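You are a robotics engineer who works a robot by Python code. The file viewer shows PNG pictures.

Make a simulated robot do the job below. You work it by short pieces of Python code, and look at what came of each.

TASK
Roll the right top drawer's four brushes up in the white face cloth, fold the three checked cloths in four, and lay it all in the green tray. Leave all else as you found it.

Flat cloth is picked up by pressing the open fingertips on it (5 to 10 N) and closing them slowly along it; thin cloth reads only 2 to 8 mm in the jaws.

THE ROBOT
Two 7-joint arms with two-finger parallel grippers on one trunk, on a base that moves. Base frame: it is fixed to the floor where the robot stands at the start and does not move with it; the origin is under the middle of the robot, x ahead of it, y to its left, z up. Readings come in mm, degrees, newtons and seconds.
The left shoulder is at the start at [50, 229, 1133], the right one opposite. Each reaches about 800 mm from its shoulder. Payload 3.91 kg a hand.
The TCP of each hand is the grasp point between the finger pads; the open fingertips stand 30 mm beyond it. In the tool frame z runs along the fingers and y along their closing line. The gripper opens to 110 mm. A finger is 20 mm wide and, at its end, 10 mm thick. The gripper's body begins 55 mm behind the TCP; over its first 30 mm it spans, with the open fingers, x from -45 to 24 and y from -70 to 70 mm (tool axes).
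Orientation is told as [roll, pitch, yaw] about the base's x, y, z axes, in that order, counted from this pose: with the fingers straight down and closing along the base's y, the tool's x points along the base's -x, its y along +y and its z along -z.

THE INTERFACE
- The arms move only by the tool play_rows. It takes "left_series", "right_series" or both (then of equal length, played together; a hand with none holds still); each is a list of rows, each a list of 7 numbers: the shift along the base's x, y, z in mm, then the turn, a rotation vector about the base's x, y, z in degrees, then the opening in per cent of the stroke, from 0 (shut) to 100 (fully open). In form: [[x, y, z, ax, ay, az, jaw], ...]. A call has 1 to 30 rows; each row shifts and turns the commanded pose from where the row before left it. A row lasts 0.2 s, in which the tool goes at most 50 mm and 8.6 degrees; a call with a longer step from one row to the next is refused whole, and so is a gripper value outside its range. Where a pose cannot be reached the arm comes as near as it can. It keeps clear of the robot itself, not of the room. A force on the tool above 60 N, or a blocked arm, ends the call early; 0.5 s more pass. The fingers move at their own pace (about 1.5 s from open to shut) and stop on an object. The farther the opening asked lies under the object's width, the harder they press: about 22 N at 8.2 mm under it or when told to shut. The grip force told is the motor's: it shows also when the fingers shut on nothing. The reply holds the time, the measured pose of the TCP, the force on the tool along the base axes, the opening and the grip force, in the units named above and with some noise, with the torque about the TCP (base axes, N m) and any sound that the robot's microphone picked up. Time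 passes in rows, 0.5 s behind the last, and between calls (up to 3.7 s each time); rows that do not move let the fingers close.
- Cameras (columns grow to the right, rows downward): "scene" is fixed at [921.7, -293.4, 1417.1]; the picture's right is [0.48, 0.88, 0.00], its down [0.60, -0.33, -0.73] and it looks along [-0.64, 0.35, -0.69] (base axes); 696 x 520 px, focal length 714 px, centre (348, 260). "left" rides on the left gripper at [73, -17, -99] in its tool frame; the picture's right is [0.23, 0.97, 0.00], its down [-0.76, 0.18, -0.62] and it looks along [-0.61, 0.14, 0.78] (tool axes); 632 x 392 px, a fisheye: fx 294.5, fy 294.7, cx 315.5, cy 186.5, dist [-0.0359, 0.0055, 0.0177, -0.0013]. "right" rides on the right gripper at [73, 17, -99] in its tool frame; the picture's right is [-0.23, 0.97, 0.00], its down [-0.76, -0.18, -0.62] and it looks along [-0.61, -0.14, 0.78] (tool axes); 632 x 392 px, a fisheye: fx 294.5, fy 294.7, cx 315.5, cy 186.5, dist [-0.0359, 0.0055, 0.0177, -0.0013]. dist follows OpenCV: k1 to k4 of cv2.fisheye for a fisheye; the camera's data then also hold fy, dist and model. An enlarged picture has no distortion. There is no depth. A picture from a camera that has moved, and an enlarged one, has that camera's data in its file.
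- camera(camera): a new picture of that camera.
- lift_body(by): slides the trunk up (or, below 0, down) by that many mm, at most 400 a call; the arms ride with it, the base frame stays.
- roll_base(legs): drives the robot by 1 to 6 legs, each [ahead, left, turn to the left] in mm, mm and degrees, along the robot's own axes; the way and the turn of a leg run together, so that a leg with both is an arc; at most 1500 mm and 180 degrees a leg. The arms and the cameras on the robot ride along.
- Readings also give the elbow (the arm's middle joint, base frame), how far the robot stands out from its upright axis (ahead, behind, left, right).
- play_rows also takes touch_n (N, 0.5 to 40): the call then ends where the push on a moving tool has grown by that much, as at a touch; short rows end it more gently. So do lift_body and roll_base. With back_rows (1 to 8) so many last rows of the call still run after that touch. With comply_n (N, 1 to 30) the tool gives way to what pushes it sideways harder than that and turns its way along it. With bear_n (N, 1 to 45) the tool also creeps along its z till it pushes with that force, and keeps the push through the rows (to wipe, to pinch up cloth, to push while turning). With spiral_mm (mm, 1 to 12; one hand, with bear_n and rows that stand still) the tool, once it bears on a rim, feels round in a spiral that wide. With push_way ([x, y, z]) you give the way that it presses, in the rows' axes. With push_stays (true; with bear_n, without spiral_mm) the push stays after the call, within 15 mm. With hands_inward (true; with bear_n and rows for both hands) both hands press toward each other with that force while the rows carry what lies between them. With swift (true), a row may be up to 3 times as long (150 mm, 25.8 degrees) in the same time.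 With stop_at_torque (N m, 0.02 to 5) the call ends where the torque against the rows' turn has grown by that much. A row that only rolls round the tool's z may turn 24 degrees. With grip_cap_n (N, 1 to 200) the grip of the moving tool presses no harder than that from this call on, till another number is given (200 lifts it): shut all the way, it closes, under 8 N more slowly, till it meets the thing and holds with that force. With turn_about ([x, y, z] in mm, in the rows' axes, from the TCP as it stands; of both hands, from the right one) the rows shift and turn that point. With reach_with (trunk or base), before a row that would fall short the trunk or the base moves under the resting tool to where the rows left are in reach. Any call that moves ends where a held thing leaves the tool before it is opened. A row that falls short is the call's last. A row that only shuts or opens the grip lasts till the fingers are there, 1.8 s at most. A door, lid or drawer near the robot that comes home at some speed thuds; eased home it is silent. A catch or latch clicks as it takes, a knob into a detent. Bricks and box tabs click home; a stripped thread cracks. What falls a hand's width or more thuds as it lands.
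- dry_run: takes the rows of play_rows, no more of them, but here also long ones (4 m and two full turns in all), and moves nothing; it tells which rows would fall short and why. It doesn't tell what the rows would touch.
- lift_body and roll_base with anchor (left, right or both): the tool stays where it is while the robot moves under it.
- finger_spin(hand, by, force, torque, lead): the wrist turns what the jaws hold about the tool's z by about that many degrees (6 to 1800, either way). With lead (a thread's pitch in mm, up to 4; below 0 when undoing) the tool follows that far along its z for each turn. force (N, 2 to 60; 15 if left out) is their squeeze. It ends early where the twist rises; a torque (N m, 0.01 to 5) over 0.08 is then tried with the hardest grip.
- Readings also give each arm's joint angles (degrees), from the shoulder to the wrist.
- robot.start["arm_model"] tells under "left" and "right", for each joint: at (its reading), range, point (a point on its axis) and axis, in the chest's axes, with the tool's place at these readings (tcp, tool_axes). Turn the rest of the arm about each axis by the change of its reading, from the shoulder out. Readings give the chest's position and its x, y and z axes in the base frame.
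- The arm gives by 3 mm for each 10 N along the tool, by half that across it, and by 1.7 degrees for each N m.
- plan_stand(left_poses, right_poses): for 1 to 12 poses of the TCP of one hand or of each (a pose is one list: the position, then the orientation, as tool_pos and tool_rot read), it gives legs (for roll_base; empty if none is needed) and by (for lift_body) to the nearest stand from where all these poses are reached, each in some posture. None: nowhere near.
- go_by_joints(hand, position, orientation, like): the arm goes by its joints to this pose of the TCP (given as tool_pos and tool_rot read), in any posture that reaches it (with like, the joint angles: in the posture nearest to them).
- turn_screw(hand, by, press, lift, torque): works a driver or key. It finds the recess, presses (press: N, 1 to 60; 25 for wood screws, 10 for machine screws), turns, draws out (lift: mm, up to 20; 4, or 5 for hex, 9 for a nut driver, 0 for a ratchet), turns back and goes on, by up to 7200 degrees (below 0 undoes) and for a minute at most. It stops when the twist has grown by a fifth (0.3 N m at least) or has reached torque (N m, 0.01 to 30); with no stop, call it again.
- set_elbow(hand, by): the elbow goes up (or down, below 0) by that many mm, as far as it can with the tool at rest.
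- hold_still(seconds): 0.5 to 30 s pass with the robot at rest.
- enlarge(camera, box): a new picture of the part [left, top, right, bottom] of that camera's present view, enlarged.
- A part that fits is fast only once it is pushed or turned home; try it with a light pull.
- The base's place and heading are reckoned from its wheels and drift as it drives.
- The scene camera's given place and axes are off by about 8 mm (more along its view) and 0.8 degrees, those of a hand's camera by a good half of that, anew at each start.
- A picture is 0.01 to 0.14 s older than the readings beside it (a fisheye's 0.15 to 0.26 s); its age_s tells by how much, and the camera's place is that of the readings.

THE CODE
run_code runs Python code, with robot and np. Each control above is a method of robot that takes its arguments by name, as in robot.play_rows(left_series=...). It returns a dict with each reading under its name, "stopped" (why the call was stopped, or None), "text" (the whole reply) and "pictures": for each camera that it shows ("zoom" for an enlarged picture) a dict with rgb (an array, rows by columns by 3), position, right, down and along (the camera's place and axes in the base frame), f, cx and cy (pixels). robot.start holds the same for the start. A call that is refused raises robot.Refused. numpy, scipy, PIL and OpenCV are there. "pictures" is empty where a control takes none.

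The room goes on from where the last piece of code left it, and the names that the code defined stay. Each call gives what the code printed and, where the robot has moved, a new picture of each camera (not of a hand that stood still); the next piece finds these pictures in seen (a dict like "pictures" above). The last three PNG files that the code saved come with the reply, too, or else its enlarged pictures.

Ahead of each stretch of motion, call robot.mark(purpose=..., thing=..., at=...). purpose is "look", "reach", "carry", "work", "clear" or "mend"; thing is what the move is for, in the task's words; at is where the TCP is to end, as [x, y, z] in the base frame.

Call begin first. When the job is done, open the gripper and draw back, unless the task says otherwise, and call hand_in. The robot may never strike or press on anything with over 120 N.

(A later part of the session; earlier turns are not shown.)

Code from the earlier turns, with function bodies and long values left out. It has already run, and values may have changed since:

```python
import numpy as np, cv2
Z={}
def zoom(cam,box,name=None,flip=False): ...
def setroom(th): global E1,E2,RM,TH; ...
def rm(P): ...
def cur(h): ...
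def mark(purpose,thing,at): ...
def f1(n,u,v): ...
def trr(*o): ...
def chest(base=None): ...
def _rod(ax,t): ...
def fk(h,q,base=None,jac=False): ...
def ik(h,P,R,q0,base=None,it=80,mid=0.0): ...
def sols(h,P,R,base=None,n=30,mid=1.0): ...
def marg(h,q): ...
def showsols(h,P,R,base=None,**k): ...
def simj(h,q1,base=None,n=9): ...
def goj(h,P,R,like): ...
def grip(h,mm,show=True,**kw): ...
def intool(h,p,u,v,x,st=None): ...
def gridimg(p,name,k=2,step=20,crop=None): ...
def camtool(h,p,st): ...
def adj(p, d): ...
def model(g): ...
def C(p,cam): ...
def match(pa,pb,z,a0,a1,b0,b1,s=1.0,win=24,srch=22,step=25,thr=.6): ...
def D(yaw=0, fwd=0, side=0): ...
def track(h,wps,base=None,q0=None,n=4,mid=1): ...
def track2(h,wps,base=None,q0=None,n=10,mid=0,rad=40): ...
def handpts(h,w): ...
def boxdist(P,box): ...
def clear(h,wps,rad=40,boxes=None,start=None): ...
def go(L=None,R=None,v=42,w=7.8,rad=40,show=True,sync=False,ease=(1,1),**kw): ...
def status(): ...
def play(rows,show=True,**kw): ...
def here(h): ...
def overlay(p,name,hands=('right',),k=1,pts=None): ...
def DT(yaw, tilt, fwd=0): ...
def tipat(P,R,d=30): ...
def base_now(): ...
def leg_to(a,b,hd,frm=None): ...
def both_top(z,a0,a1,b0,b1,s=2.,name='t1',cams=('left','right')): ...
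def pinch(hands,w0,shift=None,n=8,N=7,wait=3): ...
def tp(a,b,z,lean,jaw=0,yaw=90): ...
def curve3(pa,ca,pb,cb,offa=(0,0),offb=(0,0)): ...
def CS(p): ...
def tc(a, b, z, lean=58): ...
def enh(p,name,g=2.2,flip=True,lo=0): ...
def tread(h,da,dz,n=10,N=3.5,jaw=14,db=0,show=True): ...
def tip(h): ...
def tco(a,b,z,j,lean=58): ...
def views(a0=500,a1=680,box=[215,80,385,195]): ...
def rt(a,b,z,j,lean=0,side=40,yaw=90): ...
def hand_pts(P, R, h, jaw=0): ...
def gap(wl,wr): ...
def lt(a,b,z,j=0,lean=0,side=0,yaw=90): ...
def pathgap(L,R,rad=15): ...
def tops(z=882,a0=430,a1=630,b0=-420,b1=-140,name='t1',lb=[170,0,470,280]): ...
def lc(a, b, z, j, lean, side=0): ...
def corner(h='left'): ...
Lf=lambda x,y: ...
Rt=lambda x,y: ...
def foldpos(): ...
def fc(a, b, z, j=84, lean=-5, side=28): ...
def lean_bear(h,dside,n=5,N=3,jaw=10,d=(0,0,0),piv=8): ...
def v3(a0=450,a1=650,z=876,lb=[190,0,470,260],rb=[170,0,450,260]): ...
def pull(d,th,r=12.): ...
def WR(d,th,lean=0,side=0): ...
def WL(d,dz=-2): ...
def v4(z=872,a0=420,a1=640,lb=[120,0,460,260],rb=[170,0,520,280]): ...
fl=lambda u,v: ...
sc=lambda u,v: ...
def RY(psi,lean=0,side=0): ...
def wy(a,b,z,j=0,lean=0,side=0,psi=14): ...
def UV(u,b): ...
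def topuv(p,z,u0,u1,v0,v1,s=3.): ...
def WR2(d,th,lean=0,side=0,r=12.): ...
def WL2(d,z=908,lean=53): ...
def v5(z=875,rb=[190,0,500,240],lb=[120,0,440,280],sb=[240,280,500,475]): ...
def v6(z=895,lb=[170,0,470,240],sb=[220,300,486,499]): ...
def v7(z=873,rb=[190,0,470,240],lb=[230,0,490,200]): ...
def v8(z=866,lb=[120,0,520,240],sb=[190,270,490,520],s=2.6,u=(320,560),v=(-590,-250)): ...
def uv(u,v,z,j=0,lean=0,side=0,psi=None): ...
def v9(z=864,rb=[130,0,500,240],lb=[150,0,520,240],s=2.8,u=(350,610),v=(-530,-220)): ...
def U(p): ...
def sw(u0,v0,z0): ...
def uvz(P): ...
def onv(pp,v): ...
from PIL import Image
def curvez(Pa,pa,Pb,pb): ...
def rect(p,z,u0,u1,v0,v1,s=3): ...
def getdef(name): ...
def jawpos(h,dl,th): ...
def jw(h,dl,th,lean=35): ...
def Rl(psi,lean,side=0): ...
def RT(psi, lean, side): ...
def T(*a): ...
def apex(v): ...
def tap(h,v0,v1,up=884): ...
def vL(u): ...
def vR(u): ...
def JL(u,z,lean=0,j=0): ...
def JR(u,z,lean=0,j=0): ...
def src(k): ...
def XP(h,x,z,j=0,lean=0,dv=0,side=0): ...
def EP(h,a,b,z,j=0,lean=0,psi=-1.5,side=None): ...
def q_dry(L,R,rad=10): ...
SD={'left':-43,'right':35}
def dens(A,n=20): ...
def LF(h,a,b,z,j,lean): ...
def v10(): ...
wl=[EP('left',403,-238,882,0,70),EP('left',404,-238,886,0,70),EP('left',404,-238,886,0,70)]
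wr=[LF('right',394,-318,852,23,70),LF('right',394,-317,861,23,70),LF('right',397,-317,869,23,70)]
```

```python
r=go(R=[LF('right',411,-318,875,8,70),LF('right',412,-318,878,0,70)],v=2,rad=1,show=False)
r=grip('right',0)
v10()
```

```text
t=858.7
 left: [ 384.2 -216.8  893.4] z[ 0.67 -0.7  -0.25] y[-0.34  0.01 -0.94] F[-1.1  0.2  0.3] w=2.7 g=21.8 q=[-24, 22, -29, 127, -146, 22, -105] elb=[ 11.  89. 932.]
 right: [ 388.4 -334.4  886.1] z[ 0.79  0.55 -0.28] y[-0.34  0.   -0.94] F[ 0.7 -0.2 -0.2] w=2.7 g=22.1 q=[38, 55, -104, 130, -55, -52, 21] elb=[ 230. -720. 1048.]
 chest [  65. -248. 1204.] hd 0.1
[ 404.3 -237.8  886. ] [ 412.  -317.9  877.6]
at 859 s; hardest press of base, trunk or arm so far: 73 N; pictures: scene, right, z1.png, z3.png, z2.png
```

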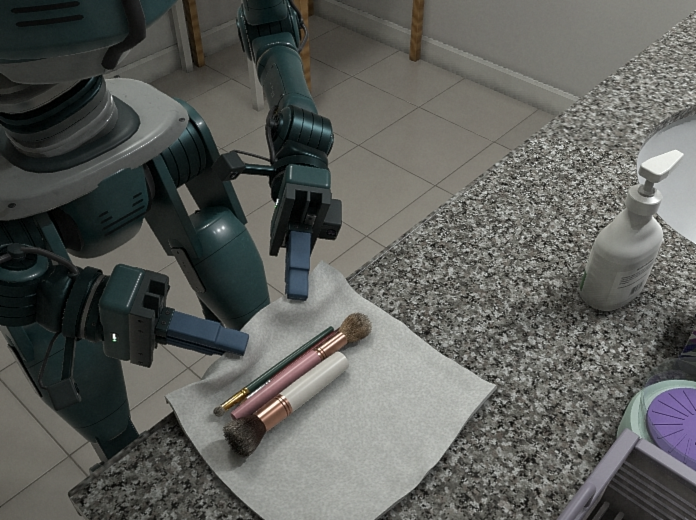

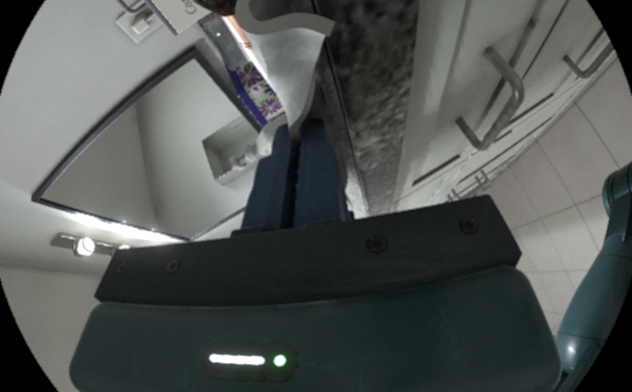

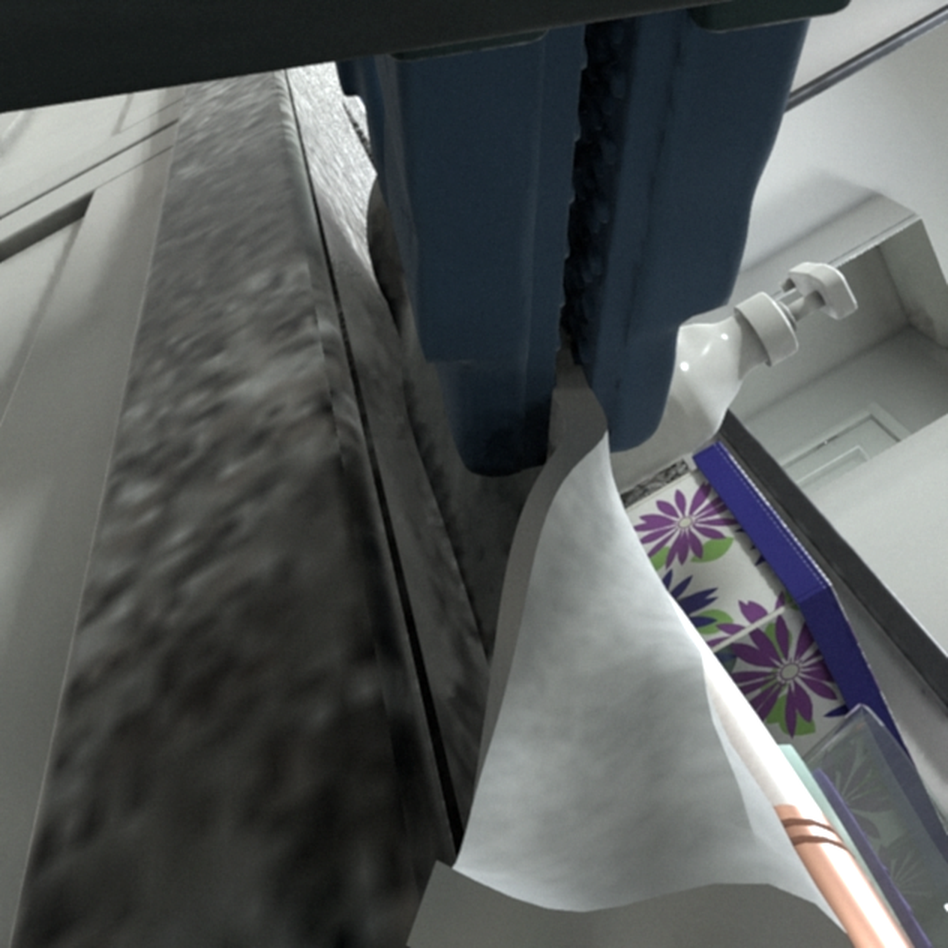

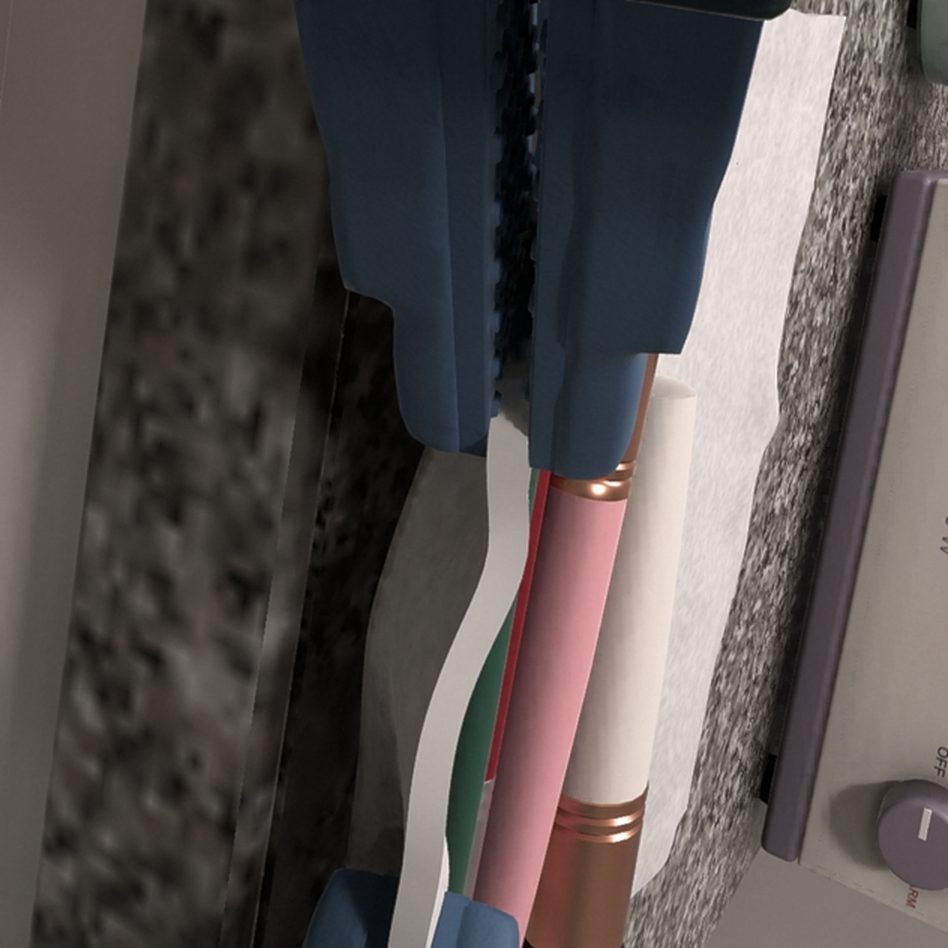

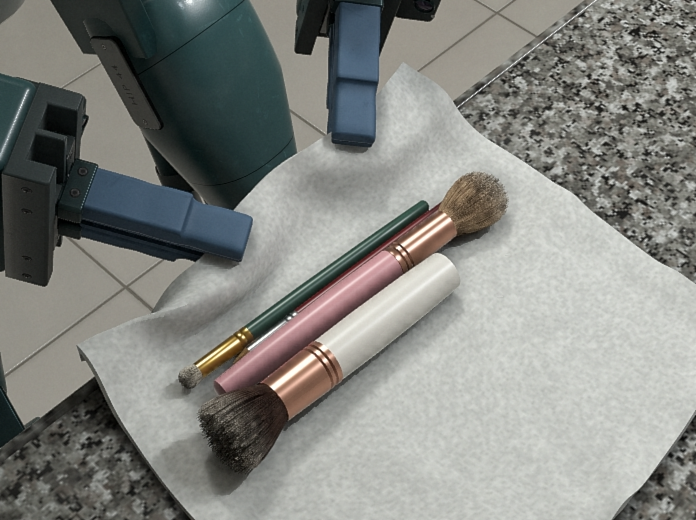

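```python
bL,bR=-238,-319
wl=[EP('left',410,bL,896,0,48),EP('left',421,bL,907,0,22),EP('left',437,bL,912,0,-5),EP('left',455,bL-0.5,907,0,-26)]
wr=[EP('right',411,bR,895,0,48),EP('right',421,bR,908,0,22),EP('right',436,bR,913,0,-5),EP('right',454,bR-0.5,908,0,-26)]
g=pathgap(wl,wr,8); assert min(g)>20,g
mark('work','face cloth: fold the near edge over the brushes',EP('right',468,bR,897,0,-45)[0])
r=go(L=wl,R=wr,v=10,w=6.5,rad=8,sync=True)
def v11(sb=[160,270,460,495],hb=[150,0,480,260]):
    enh(zoom('right',hb,'z1'),'z1',1.3,True); enh(zoom('left',hb,'z3'),'z3',1.1,True); zoom('scene',sb,'z2')
    print(tip('left').round(1),tip('right').round(1))
v11()
```

```text
t=862.6
 left: [ 465.4 -218.3  927.3] z[-0.34 -0.68 -0.65] y[-0.9   0.03  0.44] F[-0.8  0.3  0.3] w=2.7 g=22.1 q=[31, 16, -31, 93, -100, 100, -34] elb=[285.  56. 955.]
 right: [ 464.1 -336.1  930.4] z[-0.34  0.59 -0.73] y[-0.9   0.02  0.44] F[-0.1 -0.1  0.2] w=2.7 g=22.2 q=[82, 43, -104, 97, 127, -59, -44] elb=[ 353. -673. 1166.]
 chest [  65. -248. 1204.] hd 0.1
[ 455.2 -238.6  907.7] [ 453.8 -318.5  908.4]
at 863 s; hardest press of base, trunk or arm so far: 73 N; pictures: scene, right, left, z1.png, z3.png, z2.png
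```

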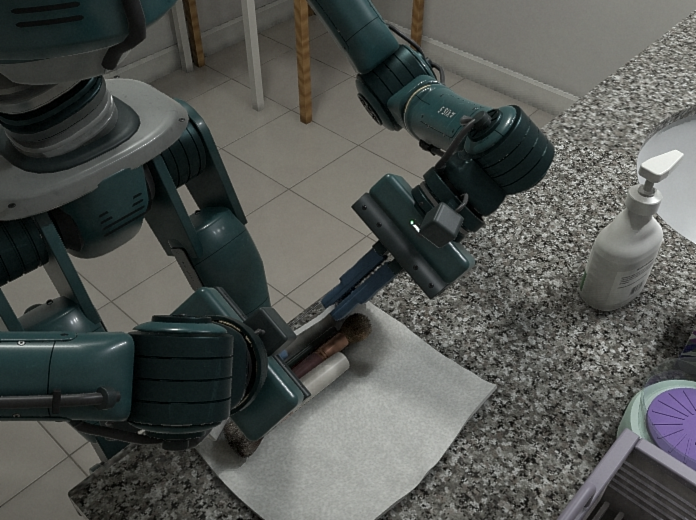

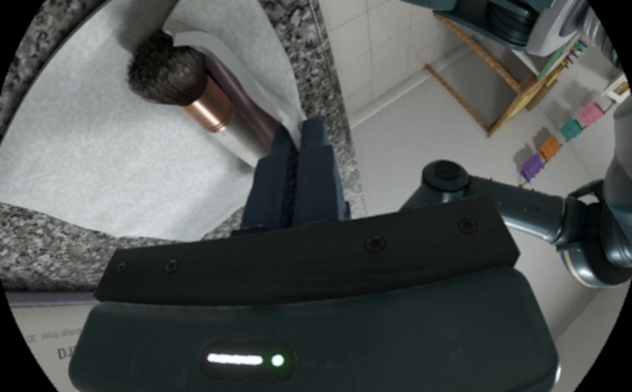

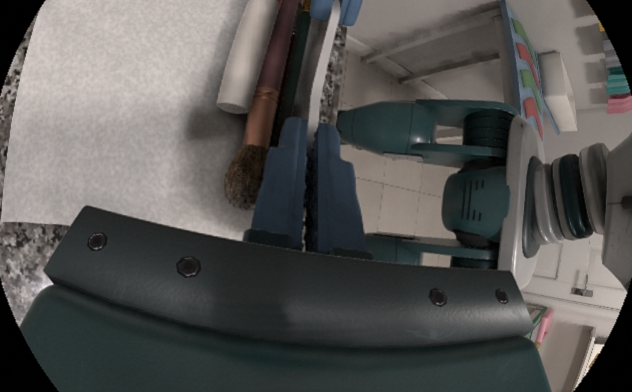

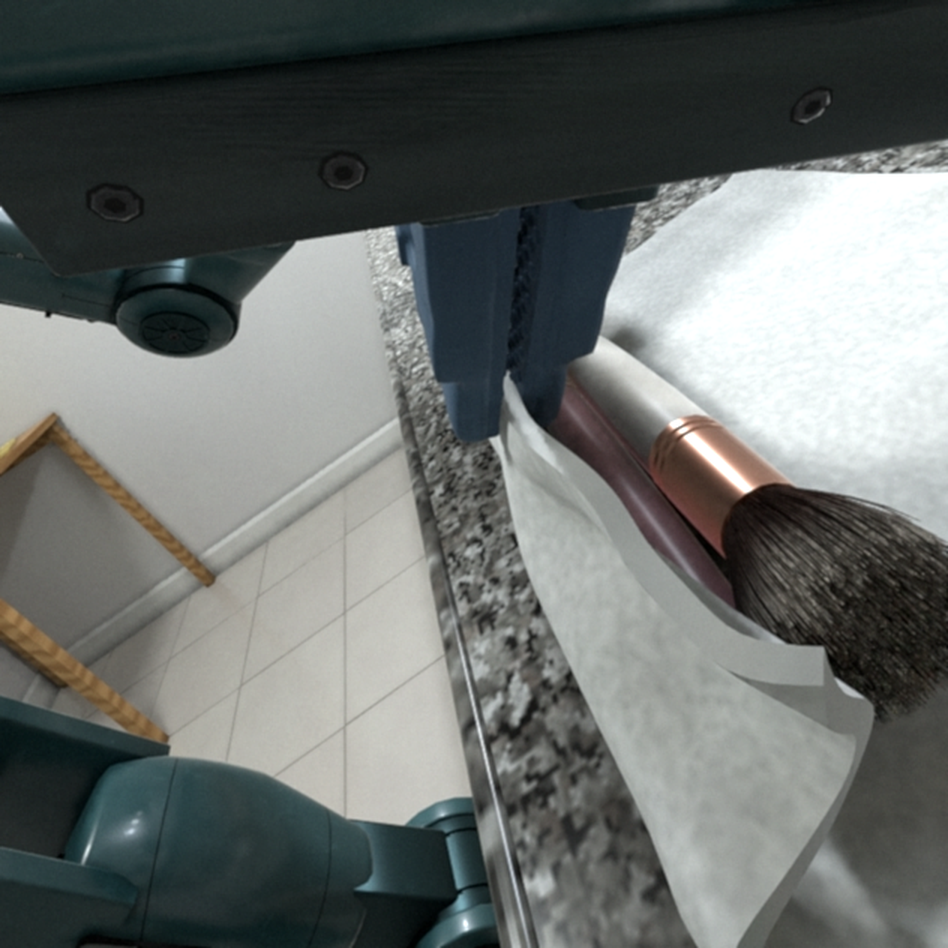

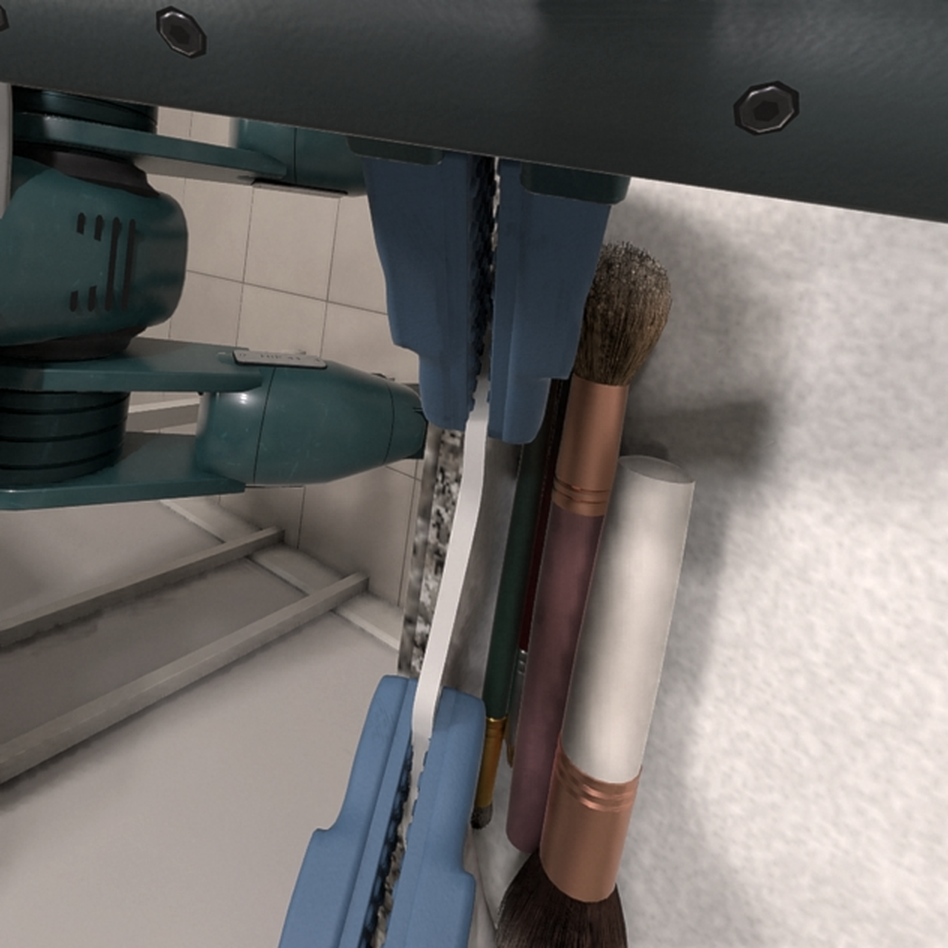

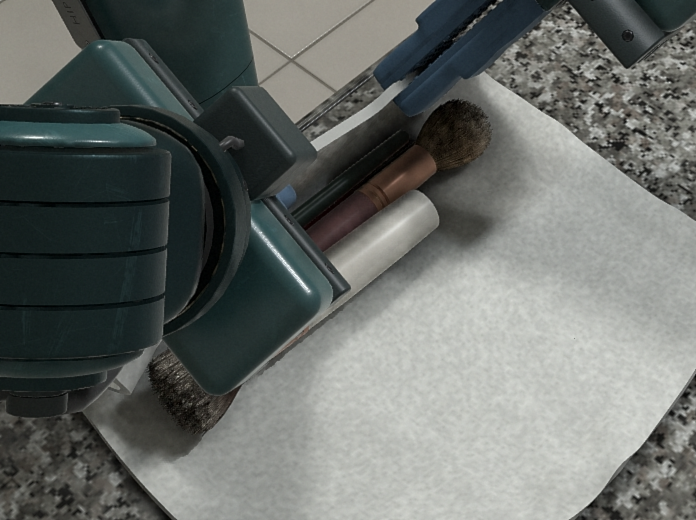

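```python
wl=[EP('left',466,bL-1,904,0,-37),EP('left',475,bL-1,898,0,-46)]
wr=[EP('right',465,bR-1,905,0,-37),EP('right',473,bR-1,900,0,-48)]
r=go(L=wl,R=wr,v=6,w=5,rad=6,sync=True)
v11()
```

```text
t=864.9
 left: [ 491.1 -219.4  912.3] z[-0.55 -0.67 -0.51] y[-0.69  0.02  0.72] F[-0.3  0.   0.7] w=2.7 g=21.9 q=[42, 15, -41, 70, -84, 101, -32] elb=[331.  49. 991.]
 right: [ 490.4 -338.8  916.2] z[-0.59  0.59 -0.55] y[-0.67  0.02  0.74] F[-0.2  0.1  0.4] w=2.7 g=21.7 q=[76, 31, -101, 70, 142, -81, -47] elb=[ 381. -621. 1132.]
 chest [  65. -248. 1204.] hd 0.1
[ 474.7 -239.4  897. ] [ 472.7 -321.1  899.7]
at 866 s; hardest press of base, trunk or arm so far: 73 N; pictures: scene, right, left, z1.png, z3.png, z2.png
```

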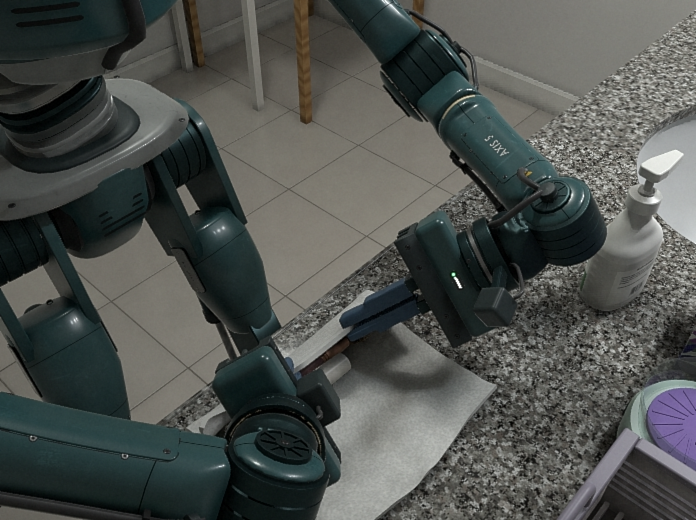

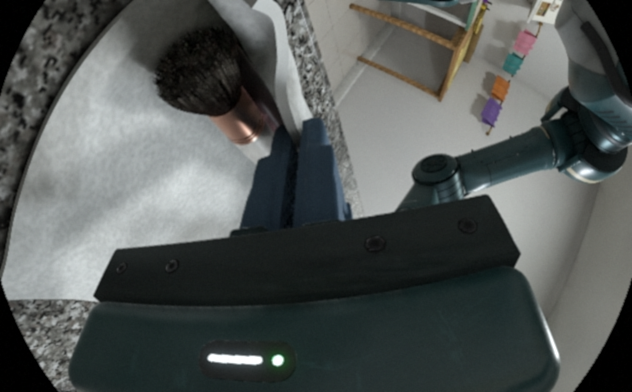

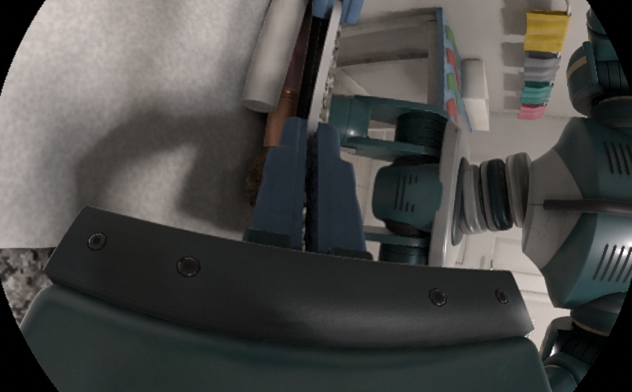

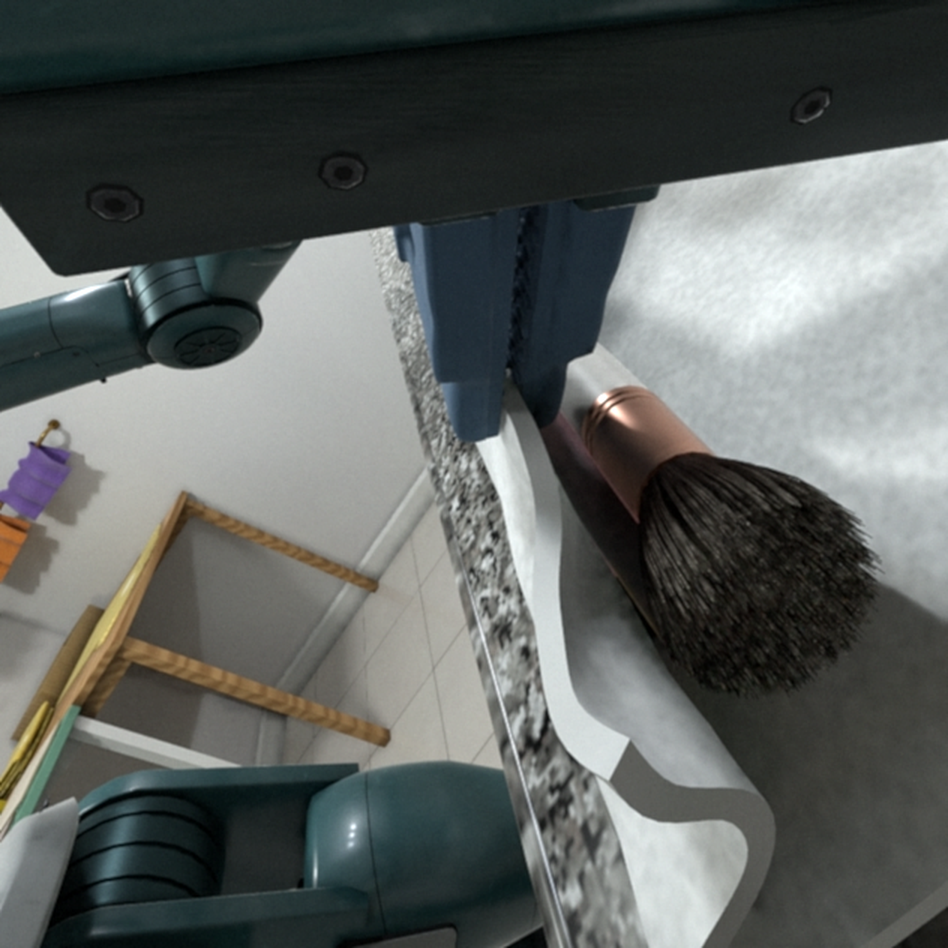

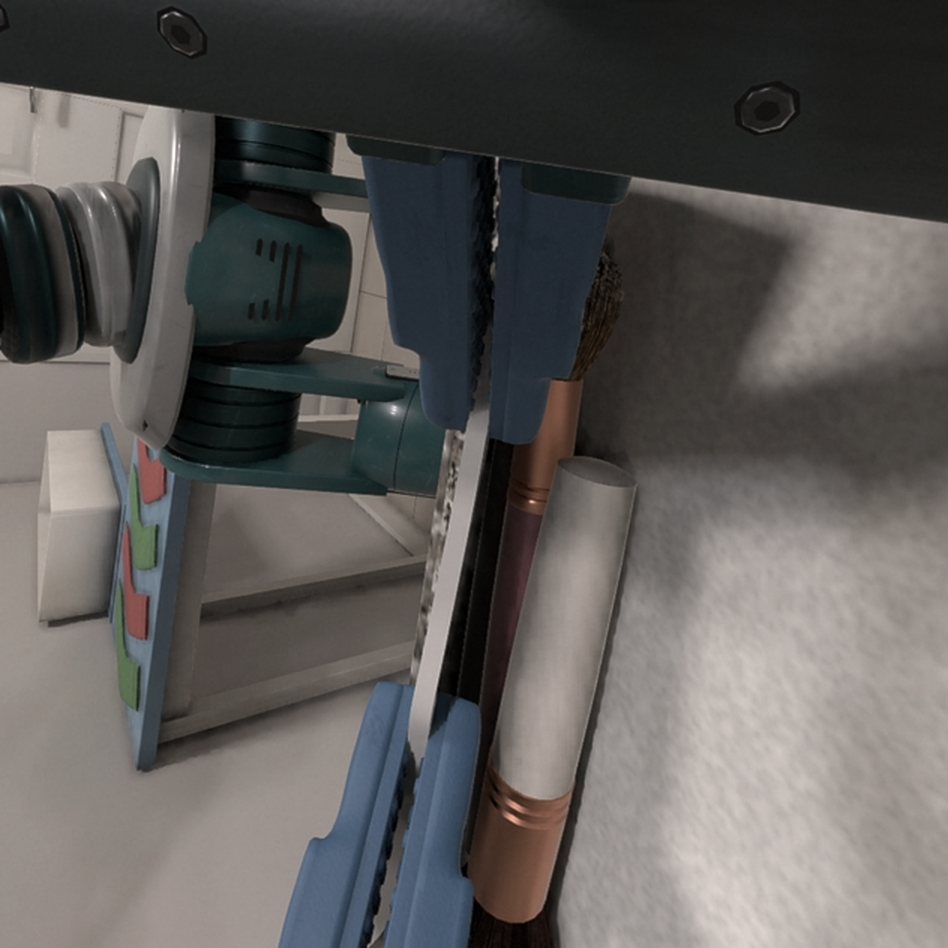

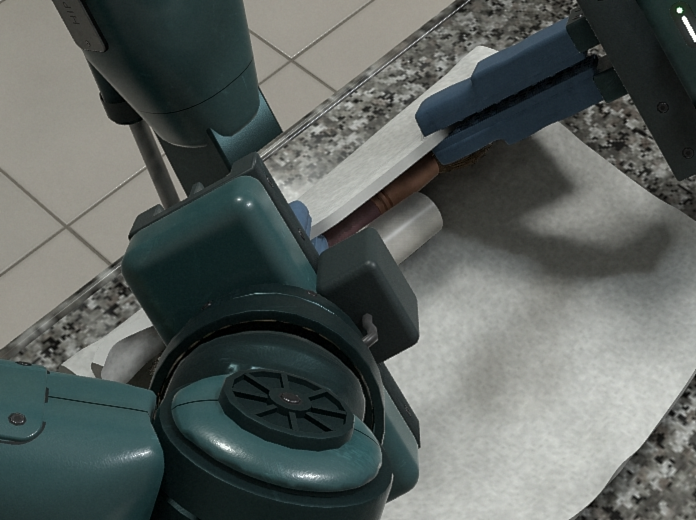

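```python
def rel(h,j=14,back=22,lean=-48,extra=(0,0,0)):
    t=tip(h); n_=np.array([np.cos(np.radians(lean)),0,np.sin(np.radians(lean))])  # toward the finger that is now below
    p1=t-n_*(j-3)/2; zt=rm(cur(h)[1][:,2]) if False else (RM.T@RT(-1.5,lean,SD[h]))[:,2]
    p2=p1-zt*back+np.array(extra)
    return [EP(h,*p1,j,lean),EP(h,*p2,j,lean)]
mark('clear','face cloth: near flap',EP('right',490,-345,925,14,-40)[0])
w=rel('right',14,24,-48,(3,0,-4))
r=go(R=w[:1],v=2,show=False); r=go(R=w[1:],v=6)
v11()
```

```text
t=868.4
 left: [ 491.2 -219.1  912.6] z[-0.54 -0.67 -0.51] y[-0.69  0.02  0.72] F[-0.4  0.4  0.6] w=2.7 g=21.9 q=[42, 15, -41, 70, -84, 101, -32] elb=[331.  49. 992.]
 right: [ 504.3 -353.5  929.4] z[-0.6   0.59 -0.54] y[-0.67  0.01  0.75] F[-0.3 -0.1  0.6] w=12.2 g=0.0 q=[77, 31, -101, 67, 143, -85, -49] elb=[ 384. -620. 1139.]
 chest [  65. -248. 1205.] hd 0.1
[ 474.8 -239.1  897.3] [ 486.3 -335.9  913.1]
at 868 s; hardest press of base, trunk or arm so far: 73 N; pictures: scene, right, z1.png, z3.png, z2.png
```

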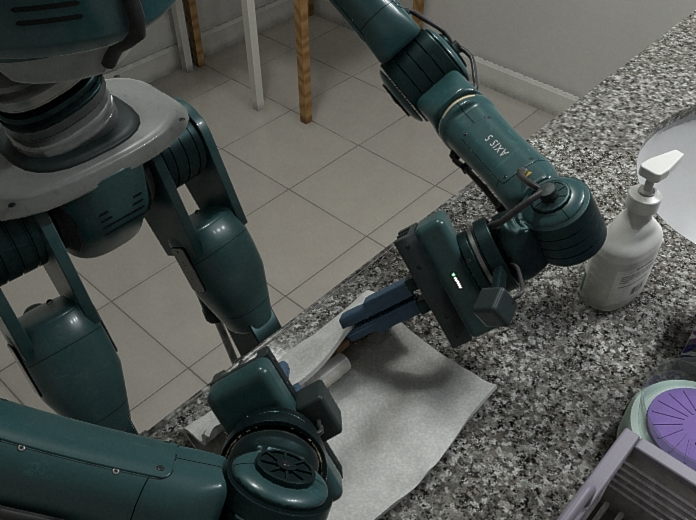

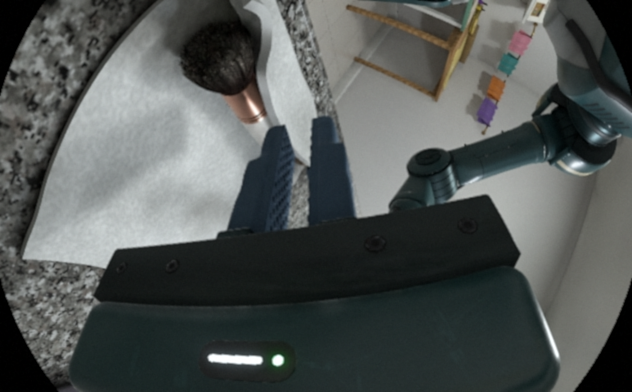

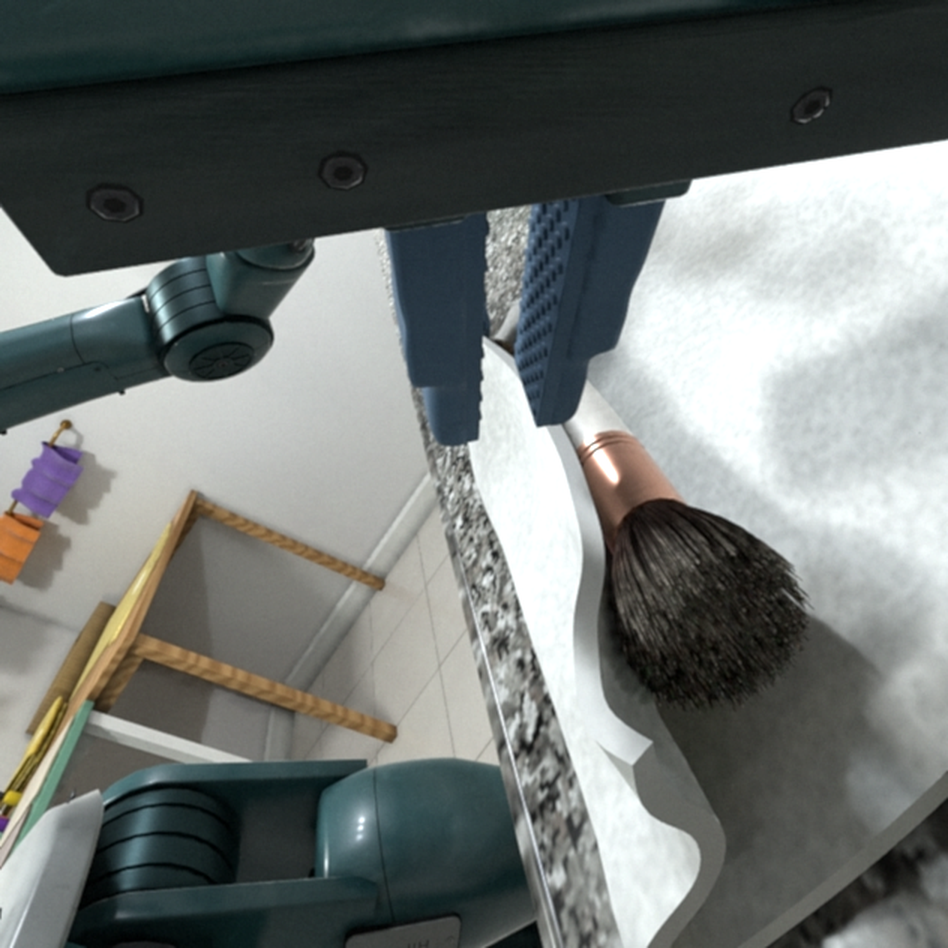

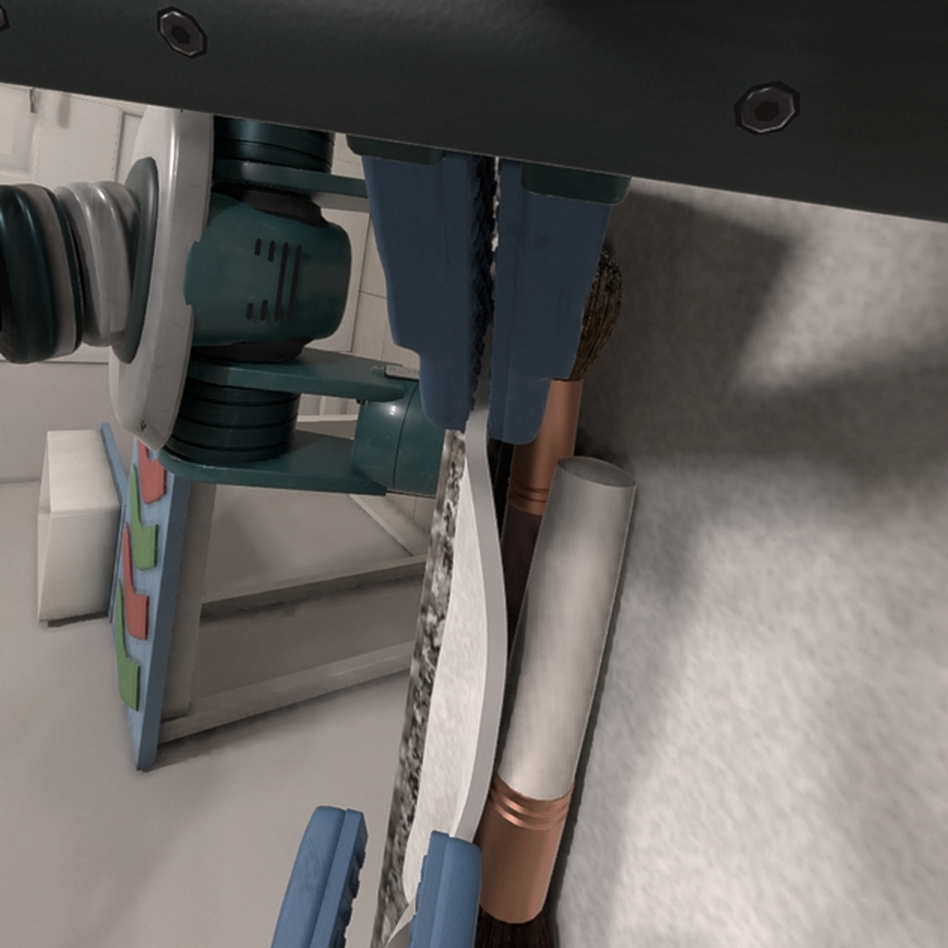

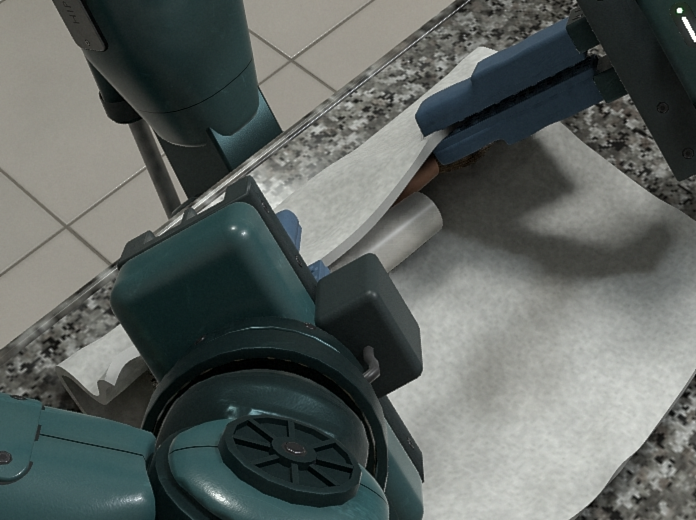

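```python
w=rel('left',14,0,-46)
r=go(L=w[:1],v=2,show=False)
t=tip('left')
r=go(L=[EP('left',t[0]+17,t[1]+3,t[2]+12,14,-37)],v=6,w=4,show=False)
wl=[EP('left',505,-228,935,20,-18,side=-22),EP('left',540,-205,925,29,0,side=0)]
wr=[EP('right',500,-355,940,20,-22,side=18),EP('right',535,-395,925,29,0,side=0)]
g=pathgap(wl,wr,20); print(np.round(g)); assert min(g)>20,g
mark('reach','face cloth: far corners',EP('right',570,-395,865,29,0,side=0)[0])
r=go(L=wl,R=wr,v=24,w=7.5,rad=20,sync=True)
def v12(z=864,a=(400,630),b=(-450,-150),s=3,sb=[150,270,510,520],hb=[130,0,520,260]):
    pl=C(zoom('left',hb,'z3'),'left'); pr=C(zoom('right',hb,'z1'),'right'); zoom('scene',sb,'z2')
    enh(Z['z1'],'z1',1.2,True); enh(Z['z3'],'z3',1.1,True)
    ims=[rect(p,(0,0,z),(0,1,0),(1,0,0),b[0],b[1],a[0],a[1],s,None,20) for p in(pl,pr)]
    Image.fromarray(np.vstack(ims)).save('t1.png'); print(tip('left').round(1),tip('right').round(1))
v12()
```

```text
[84. 87. 89. 91. 93. 95. 97. 92. 87. 82. 78. 73. 69. 65. 61. 58. 56. 53. 51. 49. 47.]
t=873.9
 left: [ 540.3 -205.1  956. ] z[-0.  0. -1.] y[-1.    0.03  0.  ] F[-0.8  0.4  0. ] w=29.1 g=0.2 q=[67, 17, -69, 87, -113, 102, -27] elb=[ 395.   53. 1092.]
 right: [ 535.  -394.7  955.3] z[ 0. -0. -1.] y[-1.    0.03 -0.  ] F[ 0.  -0.2  0.5] w=29.2 g=0.1 q=[102, 33, -116, 98, 98, -69, -27] elb=[ 381. -631. 1250.]
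 chest [  65. -248. 1203.] hd 0.1
[ 540.3 -205.1  926. ] [ 535.  -394.7  925.3]
at 874 s; hardest press of base, trunk or arm so far: 73 N; pictures: scene, right, left, z1.png, z3.png, t1.png
```

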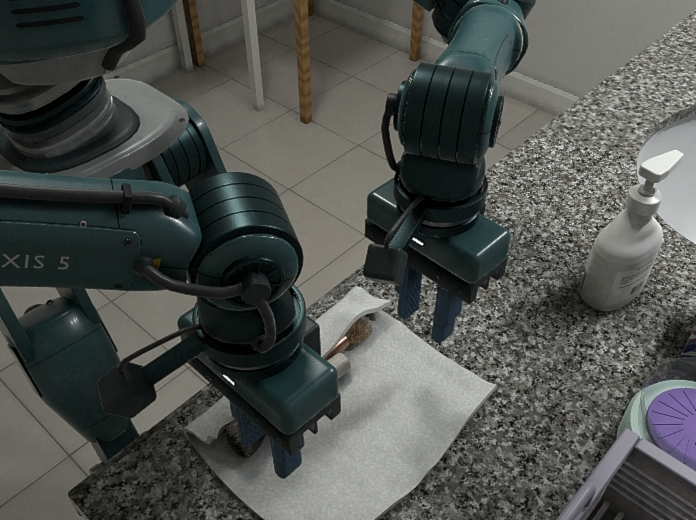

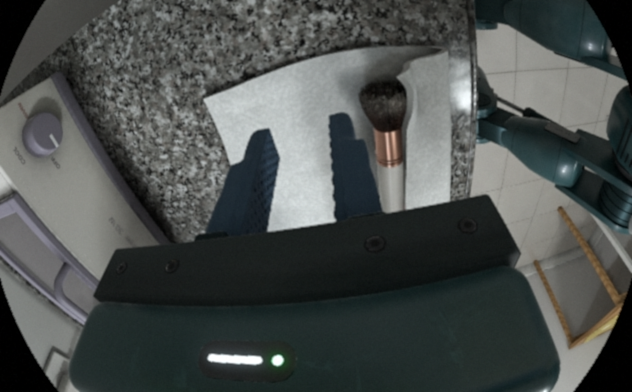

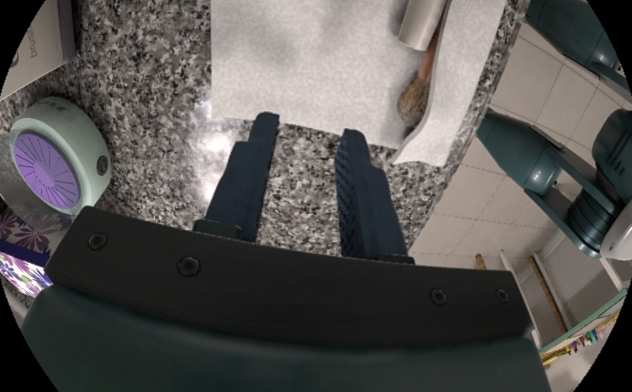

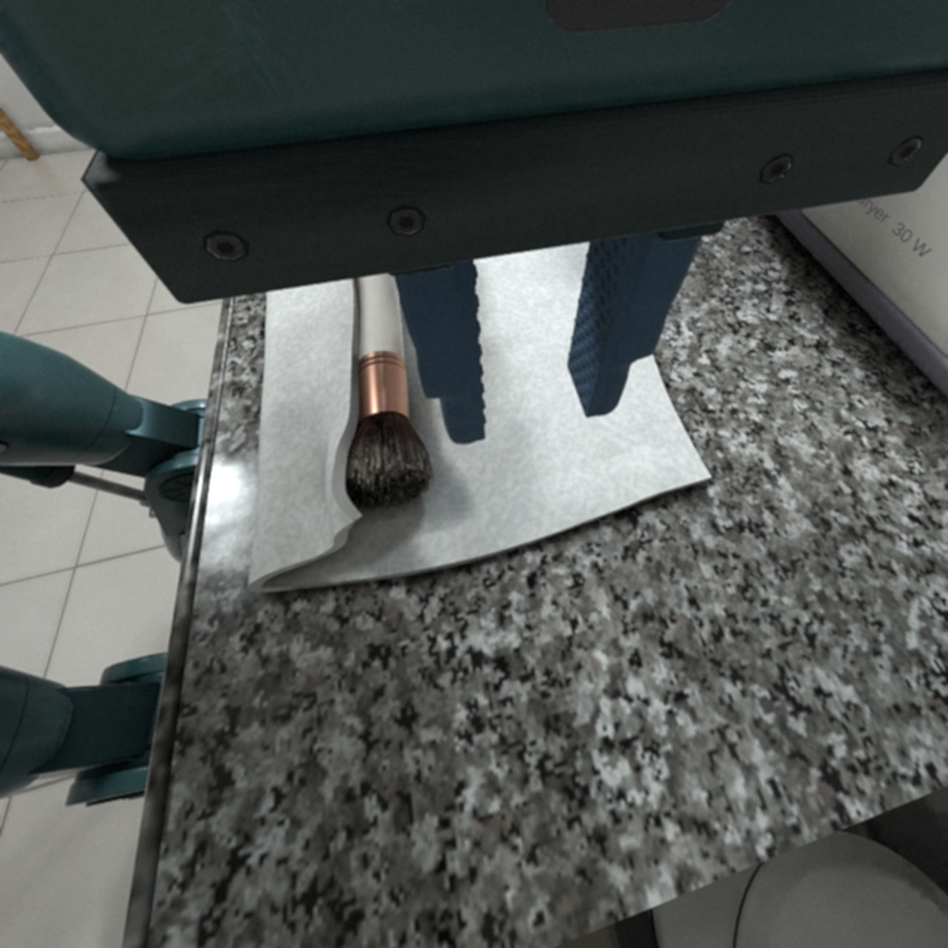

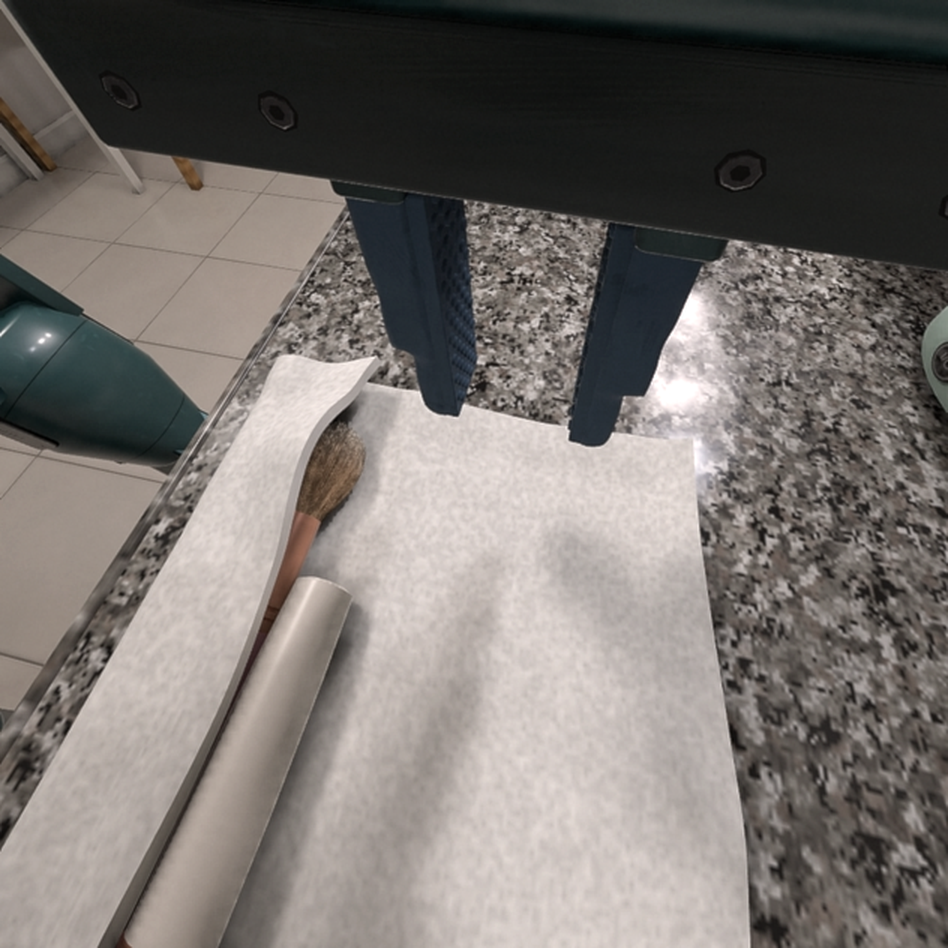

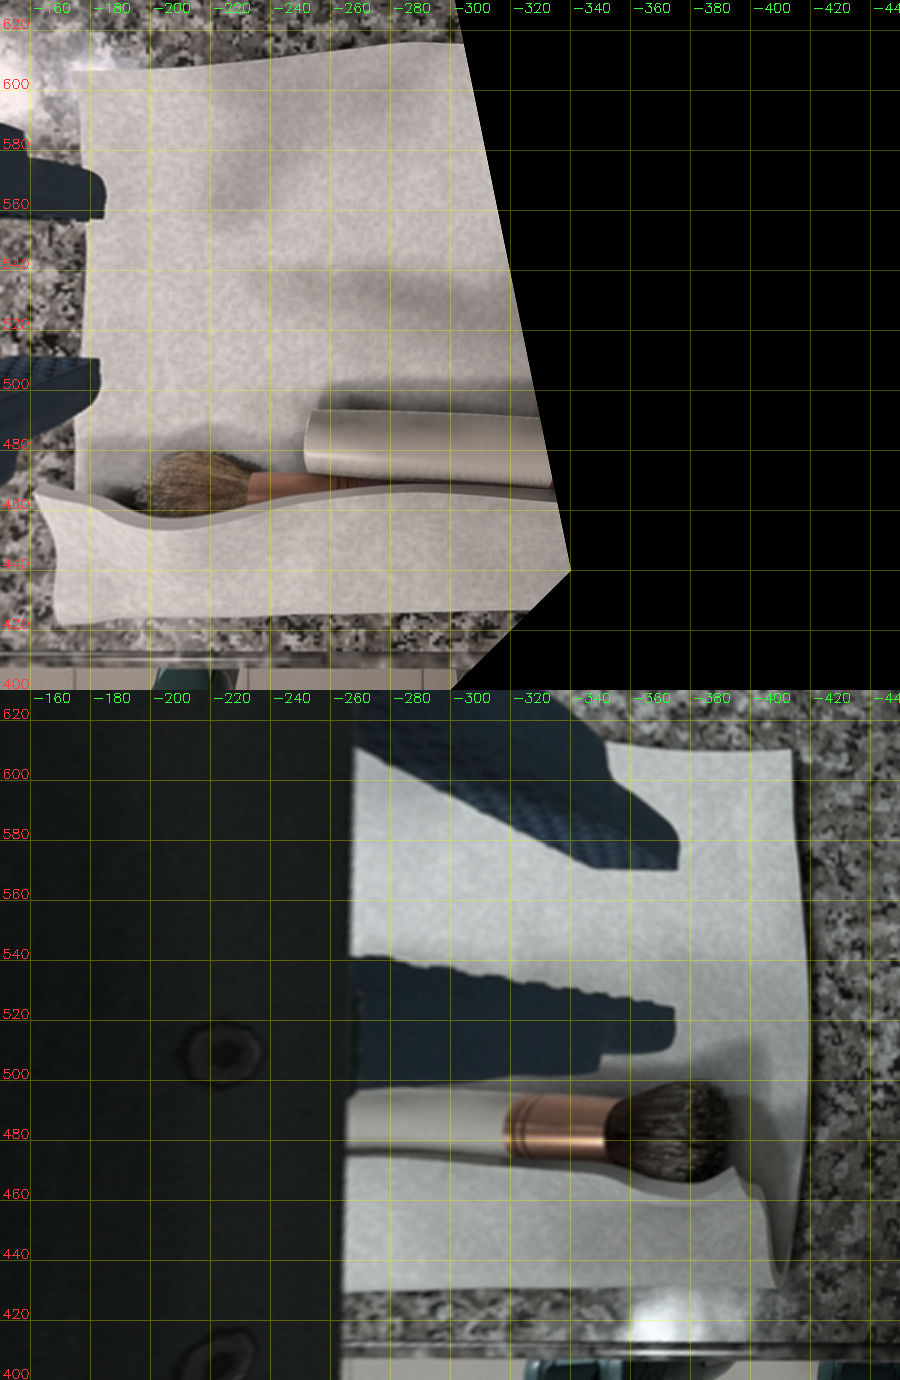

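```python
def VP(h,a,b,z,j=0,lean=0,psi=0,side=0): return EP(h,a,b,z,j,lean,psi,side)
wl=[VP('left',581,-202,893,29),VP('left',583,-201,864,29)]
wr=[VP('right',583,-390,893,29),VP('right',585,-390,865,29)]
r=go(L=wl,R=wr,v=22,rad=16,sync=True,show=False)
r=pinch(['left','right'],29,shift=(-11,0,0),n=9,N=6,wait=2)
v12()
```

```text
t=878.1
 left: [ 572.4 -201.2  890.8] z[ 0.01  0.   -1.  ] y[-1.   -0.   -0.01] F[ 0.8 -0.1  5.8] w=4.2 g=15.8 q=[64, 14, -73, 75, -117, 93, -34] elb=[ 392.   39. 1075.]
 right: [ 574.2 -389.2  892.8] z[ 0.01  0.   -1.  ] y[-1.    0.   -0.01] F[1.8 0.1 5.7] w=4.2 g=13.4 q=[93, 27, -117, 84, 96, -64, -35] elb=[ 400. -601. 1209.]
 chest [  64. -248. 1204.] hd 0.1
[ 572.5 -201.2  860.8] [ 574.4 -389.1  862.8]
at 878 s; hardest press of base, trunk or arm so far: 73 N; pictures: scene, right, left, z1.png, z3.png, t1.png
```

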